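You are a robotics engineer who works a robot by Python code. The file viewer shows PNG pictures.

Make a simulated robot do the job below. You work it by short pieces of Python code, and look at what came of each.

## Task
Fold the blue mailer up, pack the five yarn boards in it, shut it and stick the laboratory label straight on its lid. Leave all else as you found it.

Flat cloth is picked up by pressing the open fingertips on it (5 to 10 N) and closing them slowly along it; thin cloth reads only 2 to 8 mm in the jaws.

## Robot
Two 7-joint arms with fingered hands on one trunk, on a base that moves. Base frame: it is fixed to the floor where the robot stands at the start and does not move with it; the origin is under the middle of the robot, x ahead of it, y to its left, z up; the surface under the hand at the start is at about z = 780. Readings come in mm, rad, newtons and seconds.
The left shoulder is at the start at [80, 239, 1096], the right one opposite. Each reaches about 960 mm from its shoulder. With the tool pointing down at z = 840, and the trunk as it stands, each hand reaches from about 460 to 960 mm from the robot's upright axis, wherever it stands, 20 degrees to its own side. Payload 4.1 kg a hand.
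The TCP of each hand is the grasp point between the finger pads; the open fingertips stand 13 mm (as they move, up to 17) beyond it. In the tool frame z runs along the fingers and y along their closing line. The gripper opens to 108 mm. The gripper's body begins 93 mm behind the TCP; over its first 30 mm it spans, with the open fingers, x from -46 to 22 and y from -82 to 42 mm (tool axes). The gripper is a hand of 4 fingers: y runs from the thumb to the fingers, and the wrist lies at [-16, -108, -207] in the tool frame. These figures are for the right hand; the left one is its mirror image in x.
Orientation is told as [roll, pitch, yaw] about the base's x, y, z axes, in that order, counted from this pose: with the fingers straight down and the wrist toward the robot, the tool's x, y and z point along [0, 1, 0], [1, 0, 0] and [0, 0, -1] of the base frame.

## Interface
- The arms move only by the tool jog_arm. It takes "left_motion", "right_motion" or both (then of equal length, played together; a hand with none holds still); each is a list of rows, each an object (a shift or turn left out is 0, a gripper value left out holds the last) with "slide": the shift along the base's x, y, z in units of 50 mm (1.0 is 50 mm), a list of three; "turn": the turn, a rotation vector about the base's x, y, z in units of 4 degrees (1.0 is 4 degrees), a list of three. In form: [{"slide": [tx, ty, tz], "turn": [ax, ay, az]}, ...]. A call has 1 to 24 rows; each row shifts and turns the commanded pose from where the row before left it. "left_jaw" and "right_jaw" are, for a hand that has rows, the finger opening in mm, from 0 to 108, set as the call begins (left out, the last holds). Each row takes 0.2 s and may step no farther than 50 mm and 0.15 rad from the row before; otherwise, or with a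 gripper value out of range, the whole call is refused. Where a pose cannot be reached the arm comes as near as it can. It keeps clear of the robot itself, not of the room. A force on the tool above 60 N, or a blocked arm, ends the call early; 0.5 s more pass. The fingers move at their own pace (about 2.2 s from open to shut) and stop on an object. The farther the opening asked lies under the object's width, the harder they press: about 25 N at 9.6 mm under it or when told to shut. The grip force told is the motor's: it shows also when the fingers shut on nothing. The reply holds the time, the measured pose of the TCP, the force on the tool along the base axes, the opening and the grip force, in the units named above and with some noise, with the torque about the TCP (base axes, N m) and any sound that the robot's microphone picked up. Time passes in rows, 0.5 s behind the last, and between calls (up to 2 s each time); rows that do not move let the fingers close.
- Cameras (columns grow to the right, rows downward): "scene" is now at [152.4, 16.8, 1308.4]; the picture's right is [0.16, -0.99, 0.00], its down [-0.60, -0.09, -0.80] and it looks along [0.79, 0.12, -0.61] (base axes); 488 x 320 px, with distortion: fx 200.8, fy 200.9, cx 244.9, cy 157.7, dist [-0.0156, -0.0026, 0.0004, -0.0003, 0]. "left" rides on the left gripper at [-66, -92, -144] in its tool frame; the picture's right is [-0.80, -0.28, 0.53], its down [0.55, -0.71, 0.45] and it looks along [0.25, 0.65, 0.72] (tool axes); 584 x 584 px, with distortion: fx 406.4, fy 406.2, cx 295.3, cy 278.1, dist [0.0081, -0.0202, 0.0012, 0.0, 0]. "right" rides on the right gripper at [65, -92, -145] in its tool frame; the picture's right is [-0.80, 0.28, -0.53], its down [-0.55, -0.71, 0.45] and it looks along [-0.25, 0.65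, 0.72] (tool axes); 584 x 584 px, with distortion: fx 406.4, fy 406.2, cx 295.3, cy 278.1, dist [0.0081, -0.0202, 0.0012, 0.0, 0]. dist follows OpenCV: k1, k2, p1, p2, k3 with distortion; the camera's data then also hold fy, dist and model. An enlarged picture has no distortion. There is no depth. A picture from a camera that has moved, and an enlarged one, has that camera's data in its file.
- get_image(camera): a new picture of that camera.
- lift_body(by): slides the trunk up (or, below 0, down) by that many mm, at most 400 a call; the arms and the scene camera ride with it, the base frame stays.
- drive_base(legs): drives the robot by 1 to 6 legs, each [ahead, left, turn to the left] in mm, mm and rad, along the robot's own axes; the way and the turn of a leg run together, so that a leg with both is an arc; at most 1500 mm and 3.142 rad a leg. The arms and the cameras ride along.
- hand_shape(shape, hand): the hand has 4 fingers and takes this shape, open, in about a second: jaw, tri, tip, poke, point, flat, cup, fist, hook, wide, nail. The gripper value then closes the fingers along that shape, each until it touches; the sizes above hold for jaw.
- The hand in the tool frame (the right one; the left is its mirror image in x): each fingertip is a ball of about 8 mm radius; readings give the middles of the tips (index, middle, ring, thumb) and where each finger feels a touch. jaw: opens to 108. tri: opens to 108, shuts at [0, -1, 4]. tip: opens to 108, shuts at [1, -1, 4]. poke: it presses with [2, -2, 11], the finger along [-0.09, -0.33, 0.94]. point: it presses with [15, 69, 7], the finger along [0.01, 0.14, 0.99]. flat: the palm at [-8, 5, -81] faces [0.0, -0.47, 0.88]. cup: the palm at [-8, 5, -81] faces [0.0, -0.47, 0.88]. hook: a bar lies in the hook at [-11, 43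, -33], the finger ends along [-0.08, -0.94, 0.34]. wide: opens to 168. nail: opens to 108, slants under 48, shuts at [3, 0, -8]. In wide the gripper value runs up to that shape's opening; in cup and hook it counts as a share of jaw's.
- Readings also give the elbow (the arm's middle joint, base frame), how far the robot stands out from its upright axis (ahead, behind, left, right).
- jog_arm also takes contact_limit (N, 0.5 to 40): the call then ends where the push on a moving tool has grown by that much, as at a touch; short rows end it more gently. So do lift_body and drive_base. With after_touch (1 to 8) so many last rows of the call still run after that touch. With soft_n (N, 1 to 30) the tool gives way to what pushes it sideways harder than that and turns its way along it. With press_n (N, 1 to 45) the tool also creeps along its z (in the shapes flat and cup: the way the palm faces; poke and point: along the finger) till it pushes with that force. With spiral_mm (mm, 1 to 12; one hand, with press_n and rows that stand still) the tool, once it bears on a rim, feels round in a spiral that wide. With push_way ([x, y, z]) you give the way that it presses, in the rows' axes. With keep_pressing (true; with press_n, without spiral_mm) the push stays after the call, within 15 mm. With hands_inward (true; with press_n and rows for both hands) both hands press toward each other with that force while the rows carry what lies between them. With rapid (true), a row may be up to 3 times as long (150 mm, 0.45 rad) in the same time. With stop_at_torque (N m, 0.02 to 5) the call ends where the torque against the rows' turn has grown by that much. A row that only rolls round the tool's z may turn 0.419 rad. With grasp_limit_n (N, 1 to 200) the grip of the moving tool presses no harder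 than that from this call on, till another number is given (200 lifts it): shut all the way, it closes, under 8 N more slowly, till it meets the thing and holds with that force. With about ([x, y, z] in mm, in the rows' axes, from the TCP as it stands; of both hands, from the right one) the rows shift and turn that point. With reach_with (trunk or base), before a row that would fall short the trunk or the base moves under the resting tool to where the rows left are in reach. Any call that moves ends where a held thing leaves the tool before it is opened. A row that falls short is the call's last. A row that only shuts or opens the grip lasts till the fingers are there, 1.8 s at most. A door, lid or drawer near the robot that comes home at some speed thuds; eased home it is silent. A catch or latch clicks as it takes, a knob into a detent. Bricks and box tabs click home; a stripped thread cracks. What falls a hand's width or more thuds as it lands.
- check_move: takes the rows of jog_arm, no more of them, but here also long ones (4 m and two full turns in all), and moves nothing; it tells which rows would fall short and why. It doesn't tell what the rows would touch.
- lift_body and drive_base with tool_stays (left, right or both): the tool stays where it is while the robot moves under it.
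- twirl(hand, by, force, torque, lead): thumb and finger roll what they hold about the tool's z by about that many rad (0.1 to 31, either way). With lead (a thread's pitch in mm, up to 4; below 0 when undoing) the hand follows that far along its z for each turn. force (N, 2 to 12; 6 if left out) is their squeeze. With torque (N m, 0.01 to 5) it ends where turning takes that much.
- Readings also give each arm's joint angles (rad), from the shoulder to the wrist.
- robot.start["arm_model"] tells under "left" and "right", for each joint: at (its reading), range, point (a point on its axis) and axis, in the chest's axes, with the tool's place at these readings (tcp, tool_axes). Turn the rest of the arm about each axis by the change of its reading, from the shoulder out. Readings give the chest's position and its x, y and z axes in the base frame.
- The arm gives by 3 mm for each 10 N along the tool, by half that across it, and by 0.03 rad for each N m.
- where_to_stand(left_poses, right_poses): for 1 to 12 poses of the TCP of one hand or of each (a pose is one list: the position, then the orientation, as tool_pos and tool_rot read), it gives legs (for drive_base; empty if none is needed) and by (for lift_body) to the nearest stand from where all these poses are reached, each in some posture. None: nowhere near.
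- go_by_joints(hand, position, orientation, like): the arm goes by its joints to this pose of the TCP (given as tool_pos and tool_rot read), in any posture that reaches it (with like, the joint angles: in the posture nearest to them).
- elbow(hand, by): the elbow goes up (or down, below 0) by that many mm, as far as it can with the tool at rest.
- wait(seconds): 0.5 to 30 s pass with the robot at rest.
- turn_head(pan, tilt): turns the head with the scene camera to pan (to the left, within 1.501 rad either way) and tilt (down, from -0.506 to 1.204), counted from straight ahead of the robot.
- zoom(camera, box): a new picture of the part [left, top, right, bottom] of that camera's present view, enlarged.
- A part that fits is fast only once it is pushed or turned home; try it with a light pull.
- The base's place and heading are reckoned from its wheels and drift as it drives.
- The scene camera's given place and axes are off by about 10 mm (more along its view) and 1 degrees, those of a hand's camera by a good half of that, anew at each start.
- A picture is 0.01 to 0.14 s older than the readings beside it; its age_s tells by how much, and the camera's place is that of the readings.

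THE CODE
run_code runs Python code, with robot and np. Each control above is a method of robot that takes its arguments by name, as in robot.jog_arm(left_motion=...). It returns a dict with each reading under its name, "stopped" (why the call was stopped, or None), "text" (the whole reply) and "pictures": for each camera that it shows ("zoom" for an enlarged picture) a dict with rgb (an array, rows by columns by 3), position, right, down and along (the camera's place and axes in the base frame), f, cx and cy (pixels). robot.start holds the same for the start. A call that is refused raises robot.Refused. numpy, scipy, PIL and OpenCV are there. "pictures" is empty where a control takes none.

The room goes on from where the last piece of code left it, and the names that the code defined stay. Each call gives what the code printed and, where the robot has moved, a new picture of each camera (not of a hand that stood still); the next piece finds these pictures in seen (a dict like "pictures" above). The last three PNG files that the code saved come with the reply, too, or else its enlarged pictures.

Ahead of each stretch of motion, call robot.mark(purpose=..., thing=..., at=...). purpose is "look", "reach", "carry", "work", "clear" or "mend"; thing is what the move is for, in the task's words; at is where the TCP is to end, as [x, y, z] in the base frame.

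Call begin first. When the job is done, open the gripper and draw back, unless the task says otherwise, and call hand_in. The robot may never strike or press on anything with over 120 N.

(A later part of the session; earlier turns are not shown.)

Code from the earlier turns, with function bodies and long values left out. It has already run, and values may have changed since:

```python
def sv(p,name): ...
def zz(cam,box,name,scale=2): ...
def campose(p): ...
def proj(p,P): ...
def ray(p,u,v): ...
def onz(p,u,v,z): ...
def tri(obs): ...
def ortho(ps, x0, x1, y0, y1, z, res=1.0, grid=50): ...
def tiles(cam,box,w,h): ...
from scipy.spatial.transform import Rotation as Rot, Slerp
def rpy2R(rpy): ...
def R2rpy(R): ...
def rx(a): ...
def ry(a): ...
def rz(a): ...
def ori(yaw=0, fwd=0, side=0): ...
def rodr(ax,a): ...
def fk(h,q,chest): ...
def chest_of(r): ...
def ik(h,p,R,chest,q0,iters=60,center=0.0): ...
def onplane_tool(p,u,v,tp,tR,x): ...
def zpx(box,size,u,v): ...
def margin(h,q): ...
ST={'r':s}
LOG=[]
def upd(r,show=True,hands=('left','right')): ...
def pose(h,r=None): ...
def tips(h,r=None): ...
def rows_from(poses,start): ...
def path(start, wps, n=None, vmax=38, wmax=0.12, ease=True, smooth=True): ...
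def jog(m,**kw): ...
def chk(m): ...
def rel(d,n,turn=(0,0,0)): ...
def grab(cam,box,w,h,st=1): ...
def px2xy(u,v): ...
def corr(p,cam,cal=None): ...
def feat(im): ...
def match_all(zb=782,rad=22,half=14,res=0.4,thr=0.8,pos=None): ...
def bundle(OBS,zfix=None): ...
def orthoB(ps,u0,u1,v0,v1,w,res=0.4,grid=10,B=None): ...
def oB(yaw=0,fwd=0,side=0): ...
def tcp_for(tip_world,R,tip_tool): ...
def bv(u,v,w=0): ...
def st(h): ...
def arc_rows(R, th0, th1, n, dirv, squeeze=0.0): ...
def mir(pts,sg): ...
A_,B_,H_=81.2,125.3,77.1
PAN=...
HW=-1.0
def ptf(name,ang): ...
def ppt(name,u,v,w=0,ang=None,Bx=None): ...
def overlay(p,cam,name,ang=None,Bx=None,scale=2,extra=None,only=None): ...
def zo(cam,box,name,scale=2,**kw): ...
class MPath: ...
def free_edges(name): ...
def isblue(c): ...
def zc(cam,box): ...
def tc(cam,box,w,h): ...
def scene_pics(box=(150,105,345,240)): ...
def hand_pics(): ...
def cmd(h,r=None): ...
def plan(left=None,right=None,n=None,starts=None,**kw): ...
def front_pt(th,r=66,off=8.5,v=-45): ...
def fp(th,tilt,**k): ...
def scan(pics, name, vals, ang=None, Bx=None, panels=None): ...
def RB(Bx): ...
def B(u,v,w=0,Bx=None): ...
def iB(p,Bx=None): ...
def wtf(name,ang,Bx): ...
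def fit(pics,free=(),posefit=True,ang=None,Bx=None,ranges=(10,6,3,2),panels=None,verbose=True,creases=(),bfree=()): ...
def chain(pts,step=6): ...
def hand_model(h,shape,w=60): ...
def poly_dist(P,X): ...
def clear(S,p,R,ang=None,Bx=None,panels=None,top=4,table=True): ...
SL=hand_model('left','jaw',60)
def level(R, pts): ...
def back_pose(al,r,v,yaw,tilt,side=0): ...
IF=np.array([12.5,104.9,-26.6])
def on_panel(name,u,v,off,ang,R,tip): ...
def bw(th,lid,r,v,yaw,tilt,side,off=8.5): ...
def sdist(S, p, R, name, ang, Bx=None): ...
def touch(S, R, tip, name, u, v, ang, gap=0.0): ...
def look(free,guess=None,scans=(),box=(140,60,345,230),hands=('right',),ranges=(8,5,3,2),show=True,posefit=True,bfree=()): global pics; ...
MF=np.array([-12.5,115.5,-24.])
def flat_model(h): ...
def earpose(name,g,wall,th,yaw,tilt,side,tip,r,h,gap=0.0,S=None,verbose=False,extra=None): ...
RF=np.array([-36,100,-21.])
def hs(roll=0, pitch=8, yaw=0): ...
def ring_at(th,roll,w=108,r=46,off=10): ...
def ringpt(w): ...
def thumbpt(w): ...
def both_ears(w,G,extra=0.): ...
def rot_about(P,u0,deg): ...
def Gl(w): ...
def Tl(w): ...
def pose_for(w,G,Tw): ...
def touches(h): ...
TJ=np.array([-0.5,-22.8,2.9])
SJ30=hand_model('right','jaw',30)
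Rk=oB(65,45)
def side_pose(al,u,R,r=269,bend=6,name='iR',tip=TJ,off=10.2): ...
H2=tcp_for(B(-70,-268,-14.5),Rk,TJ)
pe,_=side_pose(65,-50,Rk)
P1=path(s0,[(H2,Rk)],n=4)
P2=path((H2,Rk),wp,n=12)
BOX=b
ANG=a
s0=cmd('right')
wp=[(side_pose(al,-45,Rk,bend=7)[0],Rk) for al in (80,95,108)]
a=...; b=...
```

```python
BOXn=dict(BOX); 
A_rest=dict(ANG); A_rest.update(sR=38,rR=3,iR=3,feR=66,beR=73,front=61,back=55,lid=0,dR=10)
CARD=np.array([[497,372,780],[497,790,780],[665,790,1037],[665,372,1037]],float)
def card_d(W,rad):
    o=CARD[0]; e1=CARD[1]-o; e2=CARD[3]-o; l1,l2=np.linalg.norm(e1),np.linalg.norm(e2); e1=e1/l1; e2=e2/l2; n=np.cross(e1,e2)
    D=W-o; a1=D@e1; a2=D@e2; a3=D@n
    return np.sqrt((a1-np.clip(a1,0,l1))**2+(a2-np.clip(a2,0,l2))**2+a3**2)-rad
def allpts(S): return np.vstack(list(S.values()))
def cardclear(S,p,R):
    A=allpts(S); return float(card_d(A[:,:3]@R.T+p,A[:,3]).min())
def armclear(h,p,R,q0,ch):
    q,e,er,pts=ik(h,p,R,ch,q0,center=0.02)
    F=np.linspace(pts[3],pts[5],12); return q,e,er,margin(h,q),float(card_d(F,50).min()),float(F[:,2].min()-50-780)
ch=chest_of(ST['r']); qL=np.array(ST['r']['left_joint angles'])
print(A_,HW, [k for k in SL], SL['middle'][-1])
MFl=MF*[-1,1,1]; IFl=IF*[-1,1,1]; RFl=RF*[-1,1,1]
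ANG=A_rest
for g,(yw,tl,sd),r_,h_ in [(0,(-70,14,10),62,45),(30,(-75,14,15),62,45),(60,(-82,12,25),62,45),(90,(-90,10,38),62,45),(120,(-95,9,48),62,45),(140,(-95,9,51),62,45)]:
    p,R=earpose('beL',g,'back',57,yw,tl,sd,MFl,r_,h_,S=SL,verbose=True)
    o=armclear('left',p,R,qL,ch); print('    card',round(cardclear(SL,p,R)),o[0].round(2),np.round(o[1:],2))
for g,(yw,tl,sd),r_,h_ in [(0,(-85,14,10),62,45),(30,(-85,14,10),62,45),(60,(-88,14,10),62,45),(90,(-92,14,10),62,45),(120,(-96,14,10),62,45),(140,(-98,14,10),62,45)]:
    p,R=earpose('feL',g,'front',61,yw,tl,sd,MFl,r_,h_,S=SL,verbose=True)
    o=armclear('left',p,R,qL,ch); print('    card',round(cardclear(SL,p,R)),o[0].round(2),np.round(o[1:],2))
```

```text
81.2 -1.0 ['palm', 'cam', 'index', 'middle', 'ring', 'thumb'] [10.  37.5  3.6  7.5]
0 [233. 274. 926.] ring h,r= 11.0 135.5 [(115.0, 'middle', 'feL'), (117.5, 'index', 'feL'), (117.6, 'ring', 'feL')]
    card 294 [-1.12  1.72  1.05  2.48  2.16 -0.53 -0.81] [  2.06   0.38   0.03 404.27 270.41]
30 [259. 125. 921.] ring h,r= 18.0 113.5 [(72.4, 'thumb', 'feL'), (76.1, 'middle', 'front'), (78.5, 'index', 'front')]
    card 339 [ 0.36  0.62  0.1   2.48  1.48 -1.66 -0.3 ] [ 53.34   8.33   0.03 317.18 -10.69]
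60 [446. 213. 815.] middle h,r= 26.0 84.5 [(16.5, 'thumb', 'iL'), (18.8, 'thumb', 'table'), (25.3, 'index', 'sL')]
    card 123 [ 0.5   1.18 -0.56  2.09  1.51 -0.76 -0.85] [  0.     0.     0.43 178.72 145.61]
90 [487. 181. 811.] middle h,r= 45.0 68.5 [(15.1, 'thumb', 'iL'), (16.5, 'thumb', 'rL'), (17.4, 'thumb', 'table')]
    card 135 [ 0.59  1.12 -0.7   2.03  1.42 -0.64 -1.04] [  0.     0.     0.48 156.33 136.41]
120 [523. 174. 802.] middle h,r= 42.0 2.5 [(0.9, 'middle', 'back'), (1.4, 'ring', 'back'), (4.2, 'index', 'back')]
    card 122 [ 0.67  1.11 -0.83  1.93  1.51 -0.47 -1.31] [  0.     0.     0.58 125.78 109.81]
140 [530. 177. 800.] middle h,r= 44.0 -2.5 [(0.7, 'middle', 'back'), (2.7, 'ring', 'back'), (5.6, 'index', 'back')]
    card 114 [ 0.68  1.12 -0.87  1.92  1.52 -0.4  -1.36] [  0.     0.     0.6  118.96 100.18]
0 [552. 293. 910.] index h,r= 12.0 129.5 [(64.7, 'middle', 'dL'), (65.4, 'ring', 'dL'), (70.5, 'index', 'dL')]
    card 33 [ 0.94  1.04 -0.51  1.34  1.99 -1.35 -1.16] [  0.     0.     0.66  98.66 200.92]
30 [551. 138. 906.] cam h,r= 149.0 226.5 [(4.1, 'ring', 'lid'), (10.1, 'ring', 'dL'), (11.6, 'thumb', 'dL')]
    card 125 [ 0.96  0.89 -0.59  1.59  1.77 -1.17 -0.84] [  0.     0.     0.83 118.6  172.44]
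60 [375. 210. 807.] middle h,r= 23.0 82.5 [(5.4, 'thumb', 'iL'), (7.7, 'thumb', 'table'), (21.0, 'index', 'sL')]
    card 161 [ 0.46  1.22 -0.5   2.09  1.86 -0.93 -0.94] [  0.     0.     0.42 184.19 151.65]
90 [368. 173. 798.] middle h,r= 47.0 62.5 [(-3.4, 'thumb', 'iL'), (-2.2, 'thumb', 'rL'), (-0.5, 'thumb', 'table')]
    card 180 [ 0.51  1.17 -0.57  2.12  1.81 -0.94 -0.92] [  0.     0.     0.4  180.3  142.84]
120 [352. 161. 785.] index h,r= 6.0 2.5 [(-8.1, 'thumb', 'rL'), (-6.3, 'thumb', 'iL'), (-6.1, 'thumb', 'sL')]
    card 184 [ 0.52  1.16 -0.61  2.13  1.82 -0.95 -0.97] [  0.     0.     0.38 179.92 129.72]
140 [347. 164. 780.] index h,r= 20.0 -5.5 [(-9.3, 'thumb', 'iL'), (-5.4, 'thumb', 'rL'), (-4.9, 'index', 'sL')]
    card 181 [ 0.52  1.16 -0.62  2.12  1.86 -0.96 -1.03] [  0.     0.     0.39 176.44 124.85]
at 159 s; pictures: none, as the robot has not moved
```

```python
import time
from scipy.optimize import minimize
def pdist2(P,X):
    P=np.asarray(P,float); Q=np.roll(P,-1,0); E=Q-P
    D=X[:,None,:]-P[None]; t=np.clip((D*E).sum(2)/(E*E).sum(1),0,1); d=np.linalg.norm(D-t[...,None]*E,axis=2).min(1)
    c=((P[None,:,1]>X[:,None,1])!=(Q[None,:,1]>X[:,None,1]))&(X[:,None,0]<P[None,:,0]+(X[:,None,1]-P[None,:,1])*E[None,:,0]/np.where(E[:,1]==0,1e-9,E[:,1])[None])
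    return np.where(c.sum(1)%2==1,0,d)
def pan_d(W,rad,k,T):
    Rk_,tk=T; L=(W-tk)@Rk_; return np.hypot(pdist2(PAN[k][2],L[:,:2]),np.maximum(np.abs(L[:,2]+1.1)-1.1,0))-rad
def table_d(W,rad): return np.hypot(np.maximum(376-W[:,0],0),np.maximum(W[:,2]-780,0))-rad
def sweep_eval(S,tipname,name,gs,Rs,r_,h_,ang,panels,verbose=False):
    A=allpts(S); tip=S[tipname][-1]; own=np.linalg.norm(A[:,:3]-tip[:3],axis=1)<16
    su=1 if name[0]=='b' else -1; sg=1 if name[-1]=='L' else -1; T={k:wtf(k,ang,BOX) for k in panels}; out=[]; poses=[]
    for g,R in zip(gs,Rs):
        a_=dict(ang); a_[name]=g
        p=tcp_for(ppt(name,su*(A_+h_),sg*(122.5+r_),-2.2-tip[3],a_),R,tip[:3]); W=A[:,:3]@R.T+p; poses.append((p,R))
        de=pan_d(W,A[:,3],name,wtf(name,a_,BOX))
        c={name:de[~own].min()+5,'own':de[own].min()*4+14,'table':table_d(W,A[:,3]).min(),'card':card_d(W,A[:,3]).min()-25}
        for k in panels: c[k]=pan_d(W,A[:,3],k,T[k]).min()
        k=min(c,key=c.get); out.append(c[k])
        if verbose: print('  g',g,p.round(0),np.degrees(R2rpy(R)).round(0),[(k,round(float(c[k]),1)) for k in sorted(c,key=c.get)[:4]])
    return min(out),poses
gs=[-12,10,40,75,110,140]
def Rs_of(x,gs):
    return [oB(*(x[:3]+(x[3:6]-x[:3])*np.clip(g,0,140)/140)) for g in gs]
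rng=np.random.default_rng(0); t0=time.time(); RES={}
for name,panels in (('beL',['back','lid','dL']),('feL',['front','back','beL'])):
    ang=dict(A_rest); 
    if name=='feL': ang['beL']=70
    for tipname in ('thumb','index','middle'):
        for w in (20,60,108):
            S=hand_model('left','jaw',w); best=[]
            for i in range(110):
                o=np.array([rng.uniform(-110,-20),rng.uniform(-10,65),rng.uniform(-20,55)]); x=np.r_[o,o+rng.normal(0,1,3)*[12,6,10]]
                s,_=sweep_eval(S,tipname,name,gs,Rs_of(x,gs),60,52,ang,panels); best.append((s-0.03*np.abs(x[3:]-x[:3]).sum(),x))
            best.sort(key=lambda t:-t[0]); RES[name,tipname,w]=best[:3]
            print(name,tipname,w,[(round(s,1),x.round(0).tolist()) for s,x in best[:2]])
print(time.time()-t0)
```

```text
beL thumb 20 [(np.float64(-9.8), [-95.0, 33.0, 20.0, -83.0, 32.0, 5.0]), (np.float64(-11.0), [-67.0, 57.0, 14.0, -67.0, 53.0, 28.0])]
beL thumb 60 [(np.float64(-17.1), [-21.0, 8.0, -17.0, -21.0, 6.0, -15.0]), (np.float64(-17.6), [-60.0, 3.0, 9.0, -63.0, 7.0, 11.0])]
beL thumb 108 [(np.float64(-16.2), [-35.0, 23.0, 21.0, -38.0, 27.0, 23.0]), (np.float64(-17.6), [-89.0, -1.0, 39.0, -79.0, -6.0, 42.0])]
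beL index 20 [(np.float64(0.7), [-31.0, 13.0, -7.0, -28.0, 10.0, -17.0]), (np.float64(-1.8), [-34.0, -0.0, -10.0, -39.0, 7.0, -13.0])]
beL index 60 [(np.float64(0.4), [-31.0, -5.0, -19.0, -27.0, -16.0, -16.0]), (np.float64(-0.8), [-46.0, 5.0, -17.0, -46.0, 8.0, -11.0])]
beL index 108 [(np.float64(-6.0), [-45.0, -7.0, -18.0, -50.0, -2.0, -25.0]), (np.float64(-6.0), [-93.0, -10.0, -4.0, -95.0, -5.0, -1.0])]
beL middle 20 [(np.float64(-3.7), [-37.0, 32.0, -15.0, -26.0, 27.0, -7.0]), (np.float64(-4.0), [-21.0, 18.0, 0.0, -18.0, 22.0, -8.0])]
beL middle 60 [(np.float64(-3.0), [-40.0, 5.0, -10.0, -40.0, 2.0, -6.0]), (np.float64(-3.5), [-52.0, 5.0, -17.0, -19.0, 7.0, -21.0])]
beL middle 108 [(np.float64(-3.7), [-45.0, -7.0, -8.0, -54.0, -4.0, -12.0]), (np.float64(-3.7), [-30.0, -2.0, -18.0, -30.0, 3.0, -10.0])]
feL thumb 20 [(np.float64(7.4), [-39.0, 24.0, -14.0, -39.0, 23.0, -18.0]), (np.float64(4.5), [-24.0, 37.0, 3.0, -48.0, 40.0, 9.0])]
feL thumb 60 [(np.float64(9.1), [-65.0, 55.0, 36.0, -71.0, 52.0, 28.0]), (np.float64(8.6), [-67.0, 65.0, 35.0, -75.0, 61.0, 29.0])]
feL thumb 108 [(np.float64(7.9), [-52.0, 53.0, 0.0, -62.0, 54.0, -2.0]), (np.float64(7.8), [-100.0, 39.0, 51.0, -107.0, 53.0, 44.0])]
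feL index 20 [(np.float64(0.2), [-83.0, 56.0, 29.0, -94.0, 54.0, 26.0]), (np.float64(-0.2), [-90.0, 37.0, 28.0, -79.0, 37.0, 35.0])]
feL index 60 [(np.float64(0.4), [-85.0, 29.0, 31.0, -83.0, 23.0, 33.0]), (np.float64(0.4), [-83.0, 37.0, 20.0, -90.0, 32.0, 29.0])]
feL index 108 [(np.float64(0.3), [-86.0, 0.0, 35.0, -89.0, 6.0, 25.0]), (np.float64(-0.2), [-83.0, -5.0, 25.0, -77.0, -11.0, 39.0])]
feL middle 20 [(np.float64(-1.7), [-57.0, 56.0, 41.0, -58.0, 55.0, 25.0]), (np.float64(-2.9), [-80.0, 56.0, 27.0, -90.0, 56.0, 37.0])]
feL middle 60 [(np.float64(-1.5), [-62.0, 39.0, 23.0, -58.0, 36.0, 30.0]), (np.float64(-2.4), [-56.0, 42.0, 35.0, -54.0, 48.0, 21.0])]
feL middle 108 [(np.float64(-1.7), [-52.0, 10.0, 41.0, -47.0, 19.0, 28.0]), (np.float64(-1.8), [-55.0, 24.0, 26.0, -46.0, 19.0, 31.0])]
32.57186794281006
at 159 s; pictures: none, as the robot has not moved
```

```python
def Rs3(x,gs):
    return [oB(*[np.interp(g,[0,70,140],[x[i],x[3+i],x[6+i]]) for i in range(3)]) for g in gs]
def opt(S,tipname,name,panels,ang,x0,iters=500,seed=0):
    rg=np.random.default_rng(seed)
    def f(x):
        if not(50<=x[9]<=68 and 30<=x[10]<=62): return -99
        if max(x[0],x[3],x[6])>0: return -99
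        s,_=sweep_eval(S,tipname,name,gs,Rs3(x,gs),x[9],x[10],ang,panels); return min(s,9)-0.03*(np.abs(x[3:6]-x[:3]).sum()+np.abs(x[6:9]-x[3:6]).sum())
    x=np.array(x0,float); fx=f(x); sg=10
    for i in range(iters):
        y=x+rg.normal(0,1,11)*np.r_[[sg]*9,sg/3,sg/3]*(rg.random(11)<0.5); fy=f(y)
        if fy>fx: x,fx=y,fy
        if i%100==99: sg*=0.65
    return fx,x
t0=time.time()
for lab,S in (('jaw20',hand_model('left','jaw',20)),('jaw60',hand_model('left','jaw',60)),('flat',flat_model('left'))):
    for tipname in ('index','middle'):
        x0=[-30,0,-15,-45,15,-5,-60,25,10,62,55] if lab!='flat' else [-65,0,0,-80,5,20,-95,9,45,62,50]
        fx,x=opt(S,tipname,'beL',['back','lid','dL'],A_rest,x0); RES[lab,tipname]=x
        print(lab,tipname,round(fx,1),x.round(0).tolist(),round(sweep_eval(S,tipname,'beL',gs,Rs3(x,gs),x[9],x[10],A_rest,['back','lid','dL'])[0],1))
print(time.time()-t0)
```

```text
jaw20 index 8.9 [-15.0, 8.0, -20.0, -14.0, 8.0, -21.0, -13.0, 9.0, -21.0, 65.0, 58.0] 9.1
jaw20 middle -1.8 [-27.0, 5.0, -11.0, -30.0, 21.0, -11.0, -30.0, 23.0, -10.0, 62.0, 51.0] -1.1
jaw60 index 8.6 [-22.0, 10.0, -22.0, -17.0, 11.0, -21.0, -17.0, 16.0, -21.0, 68.0, 62.0] 9.1
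jaw60 middle 2.0 [-62.0, 1.0, -24.0, -44.0, 1.0, -22.0, -42.0, 1.0, -25.0, 65.0, 52.0] 2.8
flat index -18.6 [-63.0, 7.0, 8.0, -64.0, 7.0, 6.0, -66.0, 6.0, 8.0, 61.0, 46.0] -18.3
flat middle -14.6 [-36.0, -18.0, 12.0, -76.0, 0.0, 9.0, -76.0, 0.0, 8.0, 64.0, 45.0] -12.7
51.142597675323486
at 159 s; pictures: none, as the robot has not moved
```

```python
def pathclear(S,poses,ang,skip=(),other=None,label='',every=False):
    A=allpts(S); names=np.concatenate([[k]*len(v) for k,v in S.items()]); T={k:wtf(k,ang,BOX) for k in PAN if k not in skip}; res=[]
    for i,(p,R) in enumerate(poses):
        W=A[:,:3]@R.T+p; c=[]
        for k in T:
            d=pan_d(W,A[:,3],k,T[k]); j=d.argmin(); c.append((round(float(d[j]),1),str(names[j]),k))
        d=table_d(W,A[:,3]); j=d.argmin(); c.append((round(float(d[j]),1),str(names[j]),'table'))
        d=card_d(W,A[:,3]); j=d.argmin(); c.append((round(float(d[j]),1),str(names[j]),'card'))
        if other is not None:
            So,po=other; pp,RR=po[min(i,len(po)-1)]; Ao=allpts(So); Wo=Ao[:,:3]@RR.T+pp
            D=np.linalg.norm(W[:,None]-Wo[None],axis=2)-A[:,3][:,None]-Ao[:,3][None]; j=D.min(1).argmin(); c.append((round(float(D.min()),1),str(names[j]),'otherhand'))
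        c.sort(); res.append(c)
        if every: print(label,i,p.round(0),c[:3])
    if not every: print(label,[(i,)+c[0] for i,c in enumerate(res)])
    return res
def ikpath(h,poses,ch=None,q0=None,label=''):
    q=np.array(q0 if q0 is not None else ST['r'][h+'_joint angles']); ch=ch or chest_of(ST['r']); worst=(9,0,0); cc=1e9
    for i,(p,R) in enumerate(poses):
        q,e,er,m_,cd,tz=armclear(h,p,R,q,ch); cc=min(cc,cd)
        if m_<worst[0] or e>2: worst=(round(m_,2),i,round(e,1))
    print(label,h,'end q',q.round(2),'worst margin,idx,err',worst,'forearm-card',round(cc)); return q
SL60=hand_model('left','jaw',60); SR60=hand_model('right','jaw',60)
IL60=SL60['index'][-1]; TL60=SL60['thumb'][-1]
def ear_tip(name,g,r_,h_,R,tip,ang,gap=0):
    a_=dict(ang); a_[name]=g; su=1 if name[0]=='b' else -1; sg=1 if name[-1]=='L' else -1
    return tcp_for(ppt(name,su*(A_+h_),sg*(122.5+r_),-2.2-tip[3]-gap,a_),R,tip[:3]),R
Rb=oB(-20,10,-22)
for g,r_,h_ in [(-8,66,56),(10,66,56),(40,66,54),(70,65,50),(100,64,46),(125,64,44),(140,64,44)]:
    P=ear_tip('beL',g,r_,h_,Rb,IL60,A_rest); a_=dict(A_rest); a_['beL']=max(g,0)
    pathclear(SL60,[P],a_,label='g%d tip%s'%(g,iB(P[0]+Rb@IL60[:3]).round(0)),every=True)
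ikpath('left',[ear_tip('beL',g,65,50,Rb,IL60,A_rest) for g in (0,70,140)])
Rh=oB(88,0,-10); ph=B(-3,-55,14)
pathclear(SR60,[(ph,Rh)],A_rest,every=True,label='Rhold'); ikpath('right',[(ph,Rh)])
```

```text
g-8 tip[128. 187.  35.] 0 [510. 208. 811.] [(4.3, 'index', 'beL'), (10.5, 'thumb', 'iL'), (12.7, 'thumb', 'rL')]
g10 tip[111. 189.  47.] 0 [493. 210. 823.] [(-2.9, 'index', 'beL'), (22.3, 'thumb', 'iL'), (24.5, 'thumb', 'rL')]
g40 tip[ 83. 179.  64.] 0 [465. 198. 840.] [(-1.2, 'index', 'beL'), (39.5, 'thumb', 'iL'), (39.6, 'thumb', 'rL')]
g70 tip[ 62. 153.  73.] 0 [446. 172. 849.] [(-0.0, 'index', 'beL'), (49.1, 'thumb', 'sL'), (51.4, 'thumb', 'table')]
g100 tip[ 55. 120.  74.] 0 [439. 138. 850.] [(0.0, 'index', 'beL'), (48.8, 'middle', 'back'), (49.5, 'thumb', 'sL')]
g125 tip[59. 93. 68.] 0 [445. 112. 844.] [(0.0, 'index', 'beL'), (33.2, 'ring', 'back'), (41.5, 'ring', 'dL')]
g140 tip[67. 79. 62.] 0 [454.  98. 839.] [(0.0, 'index', 'beL'), (23.4, 'ring', 'back'), (31.5, 'ring', 'lid')]
 left end q [ 0.47  0.61 -0.39  2.17  0.7  -1.31  0.76] worst margin,idx,err (np.float64(0.33), 1, np.float64(0.0)) forearm-card 152
Rhold 0 [422. -57. 796.] [(1.4, 'index', 'floor'), (3.7, 'index', 'table'), (25.6, 'thumb', 'sR')]
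 right end q [ 0.75  0.5  -0.67  1.98  1.1  -1.41 -0.43] worst margin,idx,err (np.float64(0.53), 0, np.float64(0.0)) forearm-card 524
at 159 s; pictures: none, as the robot has not moved
```

```python
ANG=a  # as measured
s0=cmd('right')
top_=(side_pose(117,-45,Rk,bend=7)[0],Rk)
P1=path(s0,[top_],n=3)
wp=[(side_pose(al,-45,Rk,bend=bd,r=rr)[0],Rk) for al,bd,rr in ((100,7,269),(80,6,269),(60,4,270),(44,3,274))]
Rm=oB(72,35,0)
wp+=[(tcp_for(B(-42,-272,108),Rk,TJ),Rk),(tcp_for(B(-35,-268,140),Rm,TJ),Rm)]
P2=path(top_,wp,n=14)
pathclear(SJ30,P2[-6:],A_rest,label='R out')
robot.mark(purpose='work',thing='right side wall of the blue mailer',at=[float(x) for x in top_[0]])
r=jog({'right_motion':rows_from(P1+P2,s0)})
ANG=dict(A_rest)
a,b=look(['sR','rR','iR','feR','beR','front','back','lid'],scans=[('sR',20,60,['sR','iR'])],box=(140,60,380,240))
```

```text
R out [(0, -8.0, 'thumb', 'iR'), (1, 14.1, 'thumb', 'iR'), (2, 19.2, 'thumb', 'iR'), (3, 24.2, 'thumb', 'iR'), (4, 29.8, 'thumb', 'iR'), (5, 33.1, 'thumb', 'iR')]
t 162.7 stopped: None
  left pos [408.5, 53.8, 797.2] rpy [ 39.7  -5.8 -86.4] F [-2.0, 0.6, 21.8] T [0.04, -0.08, 0.14] w 60.6 g 0.1
  right pos [402.5, -254.3, 936.2] rpy [ -0.3 -35.1  74.3] F [-1.1, 0.9, 0.4] T [0.01, 0.0, -0.03] w 30.6 g 0.1
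  > left_touch: [[-12.9, 39.1, 13.5], -, -, [0.5, -41.4, 13.1]]
  > right joints allow a turn about the tool's z of: [2.967, -2.967]
fit c [422.4  -1.8] yaw 2.18 {} {'sR': 47.5, 'rR': 14.3, 'iR': -5.5, 'feR': 74.7, 'beR': 73.0, 'front': 60.5, 'back': 51.3, 'lid': -1.4} inl lid:3/4 tuck:94/94 dL:79/91 dR:106/111 floor:78/95 back:8/9 beL:58/75 sL:11/28 feR:125/133 beR:83/87 sR:52/59 iR:143/154 front:102/111 feL:23/47 iL:30/34
at 163 s; pictures: scene, right, z2.png, z3.png
```

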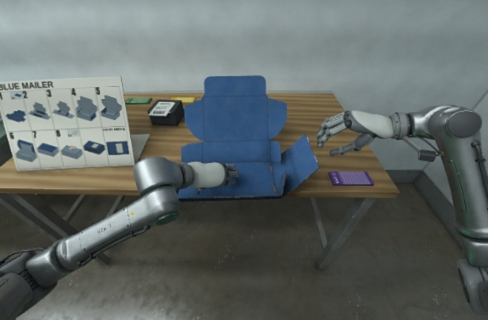

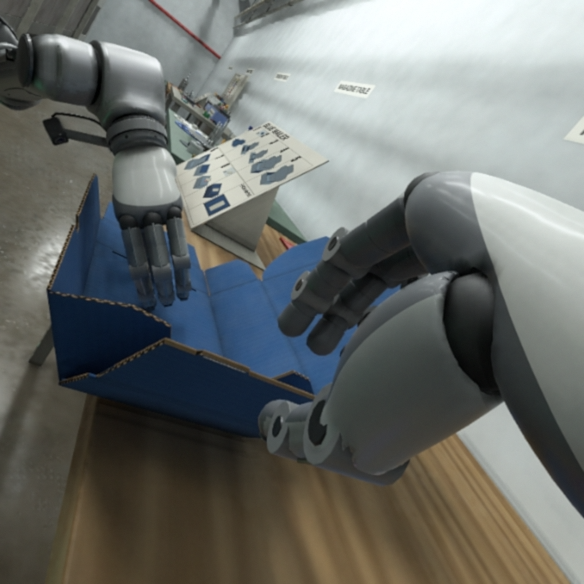

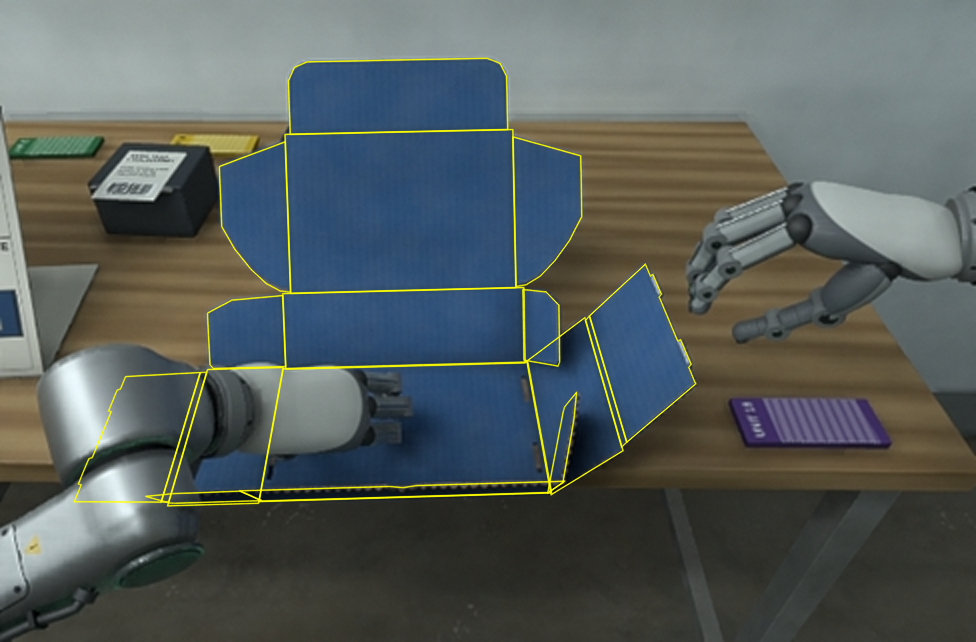

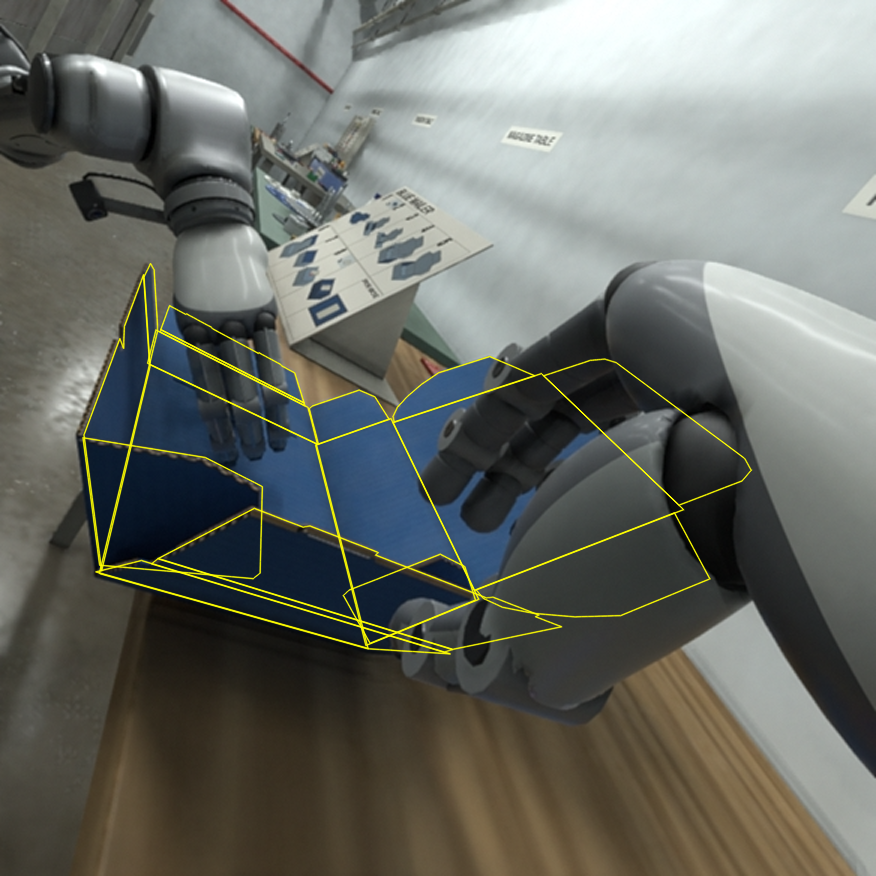

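```python
BOX=b; ANG=a; ANG.update(rR=6,iR=3)
Rb=oB(-20,10,-22); Rh=oB(88,0,-3); ph=B(-3,-55,17)
def tp(u,v,w,R,tip): return (tcp_for(B(u,v,w),R,np.asarray(tip)[:3]),R)
sl,sr=cmd('left'),cmd('right')
print(iB(ppt('beL',A_+66,188,-2.2)), iB(ear_tip('beL',-10,66,56,Rb,IL60,ANG)[0]+Rb@IL60[:3]))
Lw=[(sl[0]+[0,8,45],oB(-82,3,32)),(B(40,130,120),oB(-55,8,5)),tp(130,196,105,oB(-24,10,-19),IL60),tp(138,192,60,Rb,IL60),tp(137,190,36,Rb,IL60)]
Rw=[(B(-15,-200,165),oB(78,22,0)),(B(-5,-85,135),oB(86,5,-3)),(B(-3,-57,70),Rh),(ph,Rh)]
n=19
PL=path(sl,Lw,n=n); PR=path(sr,Rw,n=n)
pathclear(SL60,PL,ANG,other=(SR60,PR),label='L'); pathclear(SR60,PR,ANG,other=(SL60,PL),label='R')
ikpath('left',PL); ikpath('right',PR)
m={'left_motion':rows_from(PL,sl),'right_motion':rows_from(PR,sr)}
chk(m)
```

```text
[123.41 188.    49.75] [131.85 185.99  30.17]
L [(0, 13.7, 'index', 'floor'), (1, 38.5, 'index', 'floor'), (2, 55.3, 'index', 'floor'), (3, 69.3, 'thumb', 'floor'), (4, 81.1, 'thumb', 'floor'), (5, 88.3, 'ring', 'back'), (6, 83.4, 'ring', 'lid'), (7, 76.7, 'ring', 'lid'), (8, 68.9, 'ring', 'dL'), (9, 60.6, 'ring', 'dL'), (10, 51.5, 'ring', 'dL'), (11, 42.9, 'ring', 'dL'), (12, 39.3, 'ring', 'dL'), (13, 38.1, 'middle', 'dL'), (14, 35.2, 'middle', 'dL'), (15, 32.1, 'index', 'dL'), (16, 20.7, 'index', 'beL'), (17, 7.8, 'index', 'beL'), (18, 9.5, 'index', 'beL')]
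R [(0, 41.9, 'index', 'iR'), (1, 35.5, 'thumb', 'iR'), (2, 28.0, 'thumb', 'iR'), (3, 21.7, 'thumb', 'iR'), (4, 17.9, 'thumb', 'iR'), (5, 17.4, 'thumb', 'iR'), (6, 26.0, 'thumb', 'iR'), (7, 38.4, 'thumb', 'iR'), (8, 51.5, 'thumb', 'iR'), (9, 55.3, 'thumb', 'feR'), (10, 54.3, 'thumb', 'feR'), (11, 53.4, 'thumb', 'feR'), (12, 51.1, 'thumb', 'feR'), (13, 47.3, 'thumb', 'feR'), (14, 43.7, 'thumb', 'feR'), (15, 39.0, 'thumb', 'feR'), (16, 27.7, 'index', 'floor'), (17, 12.9, 'index', 'floor'), (18, 5.4, 'index', 'floor')]
 left end q [ 0.51  0.9  -0.45  1.89  1.02 -0.96  0.57] worst margin,idx,err (np.float64(0.18), 2, np.float64(0.0)) forearm-card 136
 right end q [ 0.97  0.69 -0.93  1.91  1.38 -1.16 -0.34] worst margin,idx,err (np.float64(0.45), 0, np.float64(0.0)) forearm-card 517
every row is in reach
left fingertips at the last pose, as now bent (base frame): [[550.0, 195.0, 812.0], [557.0, 212.0, 805.0], [562.0, 228.0, 803.0], [482.0, 225.0, 797.0]]
right fingertips at the last pose, as now bent (base frame): [[414.0, -34.0, 795.0], [432.0, -34.0, 796.0], [449.0, -34.0, 801.0], [424.0, -81.0, 797.0]]
at 163 s; pictures: scene
```

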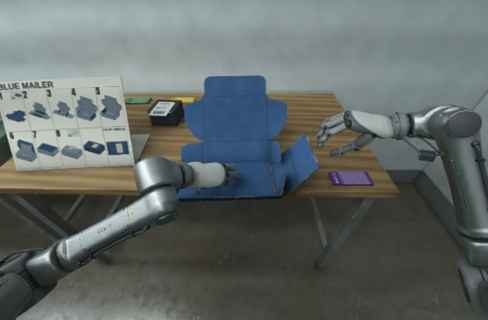

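```python
Lw[-1]=tp(137,190,40,Rb,IL60)
PL=path(sl,Lw,n=n)
robot.mark(purpose='reach',thing='back-left ear of the blue mailer (left hand) and its floor (right hand)',at=[float(x) for x in PL[-1][0]])
r=jog({'left_motion':rows_from(PL,sl),'right_motion':rows_from(PR,sr)},right_jaw=60,left_jaw=60)
st('left');st('right')
robot.mark(purpose='work',thing='hold down the floor of the blue mailer',at=[float(x) for x in B(-3,-55,13)])
r=jog({'right_motion':rel((0,0,0),3)},press_n=20,keep_pressing=True)
touches('right')
a,b=look(['sR','feR','beR','front','back','lid','beL'],box=(140,60,380,240),hands=('left',))
```

```text
t 167.4 stopped: None
  left pos [517.3, 214.3, 809.2] rpy [-23.1  -8.8 -14.1] F [0.1, -0.6, 0.7] T [-0.03, 0.01, -0.03] w 60.6 g 0.1
  right pos [422.4, -56.4, 800.1] rpy [-3.  -0.1 90.1] F [0.4, 0.1, 0.0] T [0.03, -0.03, -0.03] w 58.8 g 0.0
  > left joints allow a turn about the tool's z of: [3.316, -2.443]
  > right joints allow a turn about the tool's z of: [2.094, -2.967]
   left tips(box) [[136.3, 192.9, 32.5], [68.7, 224.4, 16.7]] tool [[-8.5, 37.8, 3.8], [3.6, -37.5, 3.4]]
   right tips(box) [[-8.1, -15.6, 13.2], [0.4, -92.1, 15.0]] tool [[7.7, 38.7, 4.3], [-3.7, -37.4, 2.9]]
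t 168.4 stopped: None
  left pos [515.5, 214.0, 810.5] rpy [-23.1  -8.9 -14.1] F [-0.1, -0.5, 0.6] T [-0.02, 0.04, 0.01] w 60.6 g 0.0
  right pos [422.0, -56.3, 795.9] rpy [-3.2 -0.5 90. ] F [-1.2, -0.6, 18.1] T [0.28, 0.18, -0.12] w 59.8 g 0.0
  > left_mean force: [-0.02, 0.25, 0.08]
  > right_mean force: [-0.21, -0.25, 10.63]
  > right_touch: [[12.9, 38.3, 11.6], -, -, [0.1, -44.0, 12.7]]
  > right joints allow a turn about the tool's z of: [1.92, -2.967]
  touches(box) right [[-13.2, -15.6, 1.6], None, None, [-3.5, -98.4, 0.6]]
fit c [422.9  -1.2] yaw 1.97 {} {'sR': 47.6, 'feR': 73.9, 'beR': 73.1, 'front': 59.8, 'back': 54.5, 'lid': -5.8, 'beL': -1.7} inl lid:4/4 tuck:94/94 dL:79/86 dR:38/40 floor:92/106 back:4/6 beL:68/77 sL:7/47 iL:65/78 feR:86/105 beR:26/41 sR:37/40 iR:49/50 front:55/68 feL:13/38
at 168 s; pictures: scene, right, left, z2.png, z3.png
```

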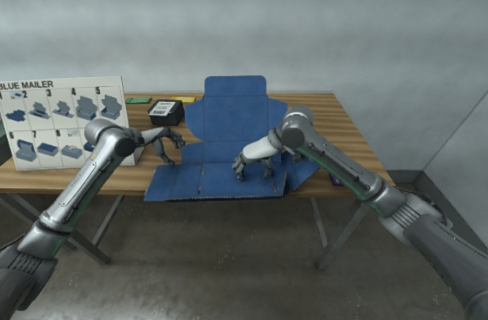

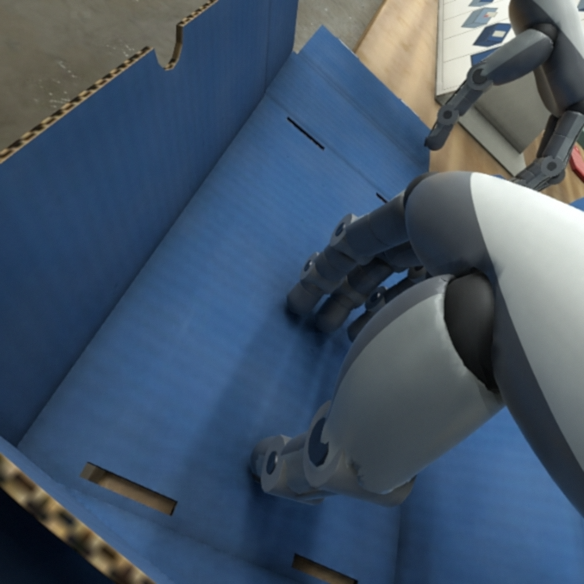

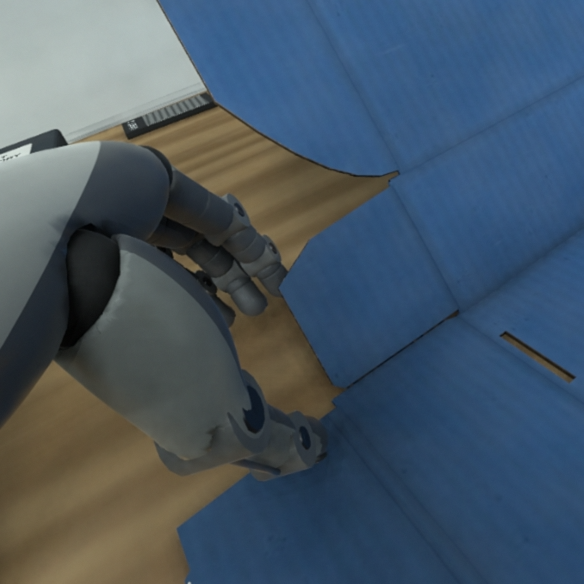

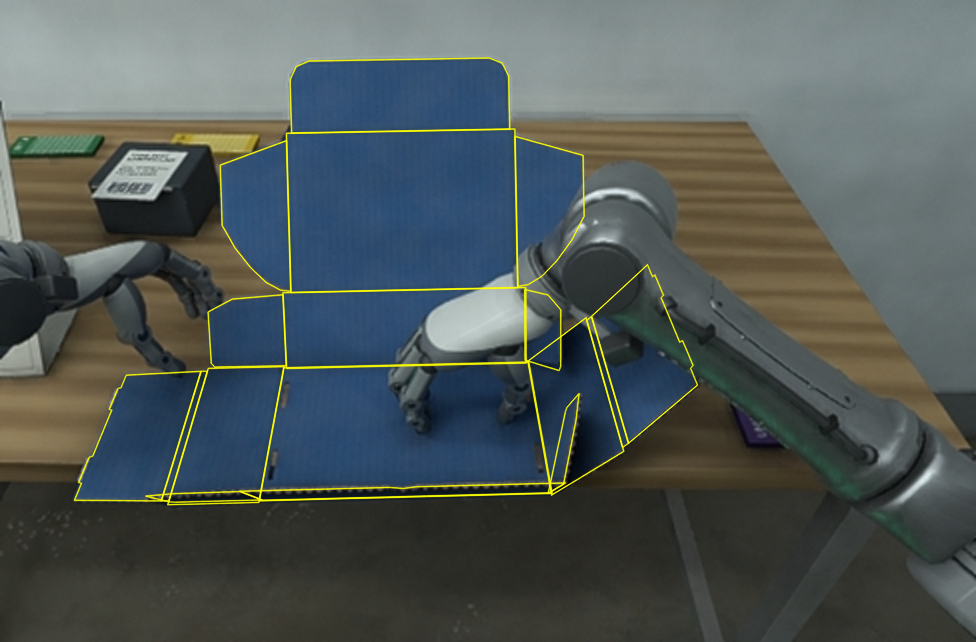

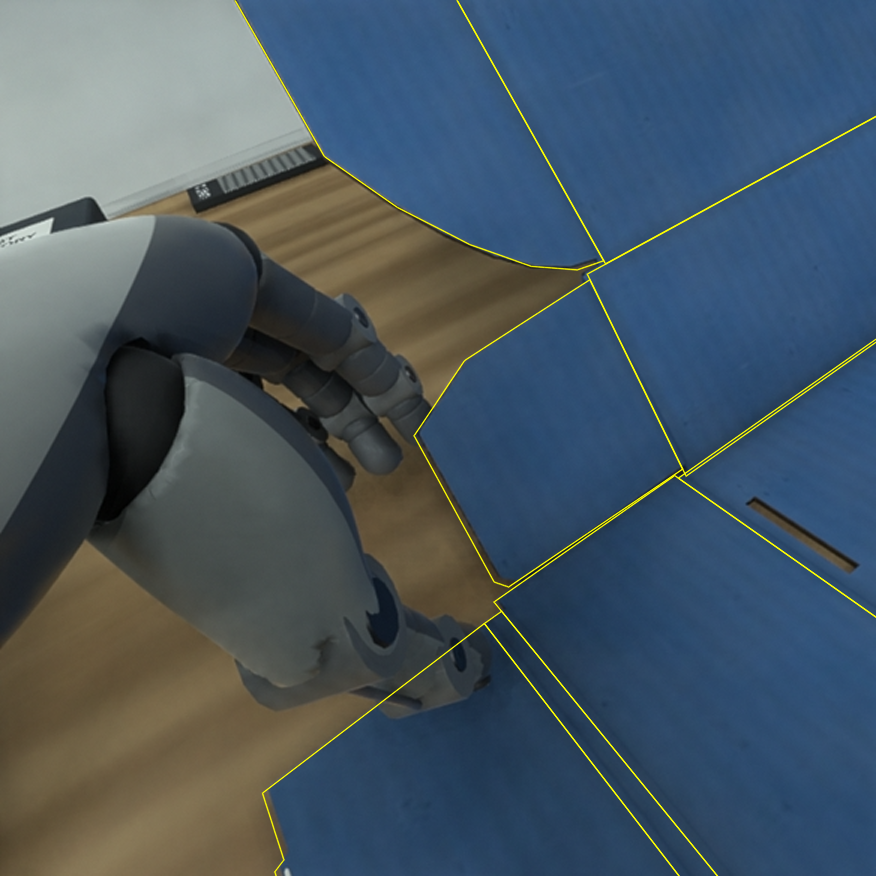

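```python
BOX=b; ANG=a; ANG.update(back=52,lid=-2,beL=0)
def simflap(S,poses,name,ang,g0,gmax=150,sub=4,label=''):
    A=allpts(S); names=np.concatenate([[k]*len(v) for k,v in S.items()]); g=g0; a_=dict(ang); out=[]
    for i in range(1,len(poses)):
        for t in np.linspace(0,1,sub+1)[1:]:
            p=poses[i-1][0]*(1-t)+poses[i][0]*t; R=Slerp([0,1],Rot.from_matrix([poses[i-1][1],poses[i][1]]))(t).as_matrix(); W=A[:,:3]@R.T+p
            while g<gmax:
                a_[name]=g; T=wtf(name,a_,BOX); d=pan_d(W,A[:,3],name,T)
                if d.min()>=0: break
                g+=0.5
        j=d.argmin(); L=(W[j]-T[1])@T[0]; out.append((i,g,str(names[j]),round(float(d[j]),1),np.abs(L[:2]).round(0).tolist(),round(float(L[2]))))
    print(label); [print('  ',o) for o in out]; return g
sl=cmd('left')
Lw=[ear_tip('beL',g,r_,h_,Rb,IL60,ANG) for g,r_,h_ in [(-7,59,54),(15,59,53),(40,60,52),(70,61,49),(100,62,46),(122,63,44),(138,63,44)]]
PL=path(sl,Lw,n=14)
for bk in (52,65):
    a_=dict(ANG); a_['back']=bk; simflap(SL60,[sl]+PL,'beL',a_,0,label='back %d'%bk)
pathclear(SL60,PL,ANG,skip=('beL',),other=(SR60,[pose('right')]),label='L');ikpath('left',PL)
```

```text
back 52
   (1, 0, 'index', 3.3, [152.0, 189.0], -13)
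   (2, 5.5, 'index', 0.1, [154.0, 187.0], -9)
   (3, 18.0, 'index', 0.3, [149.0, 187.0], -11)
   (4, 29.0, 'index', 0.1, [148.0, 189.0], -11)
   (5, 40.5, 'index', 0.2, [148.0, 190.0], -11)
   (6, 51.5, 'index', 0.4, [147.0, 191.0], -11)
   (7, 63.0, 'index', 0.0, [131.0, 184.0], -10)
   (8, 75.0, 'index', 0.3, [130.0, 183.0], -10)
   (9, 87.5, 'index', 0.2, [128.0, 183.0], -10)
   (10, 100.0, 'index', 0.4, [127.0, 184.0], -10)
   (11, 112.0, 'index', 0.3, [126.0, 185.0], -10)
   (12, 123.5, 'index', 0.0, [125.0, 186.0], -10)
   (13, 133.5, 'index', 0.5, [125.0, 186.0], -10)
   (14, 138.0, 'index', 0.0, [125.0, 186.0], -10)
back 65
   (1, 0, 'index', 16.5, [153.0, 191.0], -27)
   (2, 0, 'index', 8.2, [151.0, 188.0], -19)
   (3, 4.5, 'index', 0.5, [149.0, 186.0], -12)
   (4, 15.5, 'index', 0.1, [152.0, 185.0], -10)
   (5, 28.5, 'index', 0.5, [146.0, 180.0], -11)
   (6, 41.5, 'index', 0.3, [148.0, 178.0], -11)
   (7, 57.0, 'index', 0.4, [141.0, 174.0], -10)
   (8, 71.0, 'index', 0.0, [141.0, 172.0], -10)
   (9, 87.0, 'index', 0.3, [140.0, 171.0], -10)
   (10, 102.0, 'index', 0.1, [140.0, 172.0], -10)
   (11, 117.0, 'index', 0.4, [139.0, 173.0], -10)
   (12, 130.5, 'index', 0.3, [137.0, 175.0], -10)
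   (13, 141.5, 'index', 0.5, [136.0, 177.0], -10)
   (14, 147.0, 'index', 0.4, [135.0, 177.0], -10)
L [(0, 8.1, 'thumb', 'iL'), (1, 9.5, 'thumb', 'iL'), (2, 19.0, 'thumb', 'iL'), (3, 26.9, 'thumb', 'iL'), (4, 34.3, 'thumb', 'iL'), (5, 40.2, 'thumb', 'sL'), (6, 45.2, 'thumb', 'sL'), (7, 47.6, 'thumb', 'sL'), (8, 49.0, 'thumb', 'sL'), (9, 47.0, 'middle', 'back'), (10, 40.4, 'ring', 'back'), (11, 33.5, 'ring', 'back'), (12, 27.7, 'ring', 'back'), (13, 24.2, 'ring', 'back')]
 left end q [ 0.5   0.74 -0.5   2.17  0.72 -1.2   0.86] worst margin,idx,err (np.float64(0.31), 10, np.float64(0.0)) forearm-card 138
at 168 s; pictures: none, as the robot has not moved
```

```python
robot.mark(purpose='work',thing='back-left ear of the blue mailer',at=[float(x) for x in PL[-1][0]])
r=jog({'left_motion':rows_from(PL,sl)})
touches('left');touches('right');st('left')
a,b=look(['front','back','lid','beL'],guess={'beL':138},scans=[('back',45,75,['lid','tuck','dL','dR']),('beL',100,146,['beL'])],box=(140,60,380,240),hands=('left',))
```

```text
t 172.3 stopped: None
  left pos [457.8, 101.9, 840.6] rpy [-22.1  -9.6 -14.2] F [-0.1, -0.8, 0.6] T [-0.03, -0.02, 0.03] w 61.1 g 0.0
  right pos [422.2, -57.0, 796.0] rpy [-2.9 -0.9 90.1] F [-0.9, -2.2, 19.1] T [0.06, 0.15, 0.02] w 59.7 g 0.1
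  > left_touch: [[-13.4, 39.9, 12.9], -, -, -]
  > right_touch: [[13.0, 40.3, 12.4], -, -, [-0.1, -42.0, 12.0]]
  > left joints allow a turn about the tool's z of: [3.84, -1.92]
  touches(box) left [[72.5, 74.0, 58.1], None, None, None]
  touches(box) right [[-13.7, -14.9, 1.3], None, None, [-3.3, -97.6, 1.1]]
   left tips(box) [[71.3, 81.4, 64.1], [4.2, 113.9, 47.6]] tool [[-9.5, 37.7, 4.4], [3.6, -37.5, 3.4]]
fit c [422.7  -1. ] yaw 2.03 {} {'front': 60.0, 'back': 51.0, 'lid': 0.1, 'beL': 140.9} inl lid:4/6 tuck:94/97 dL:32/54 dR:39/54 floor:83/91 back:3/3 beL:71/77 sL:14/32 iL:41/54 feR:81/97 beR:44/46 sR:36/40 iR:50/50 front:52/68 feL:17/38
at 172 s; pictures: scene, left, z2.png, z3.png
```

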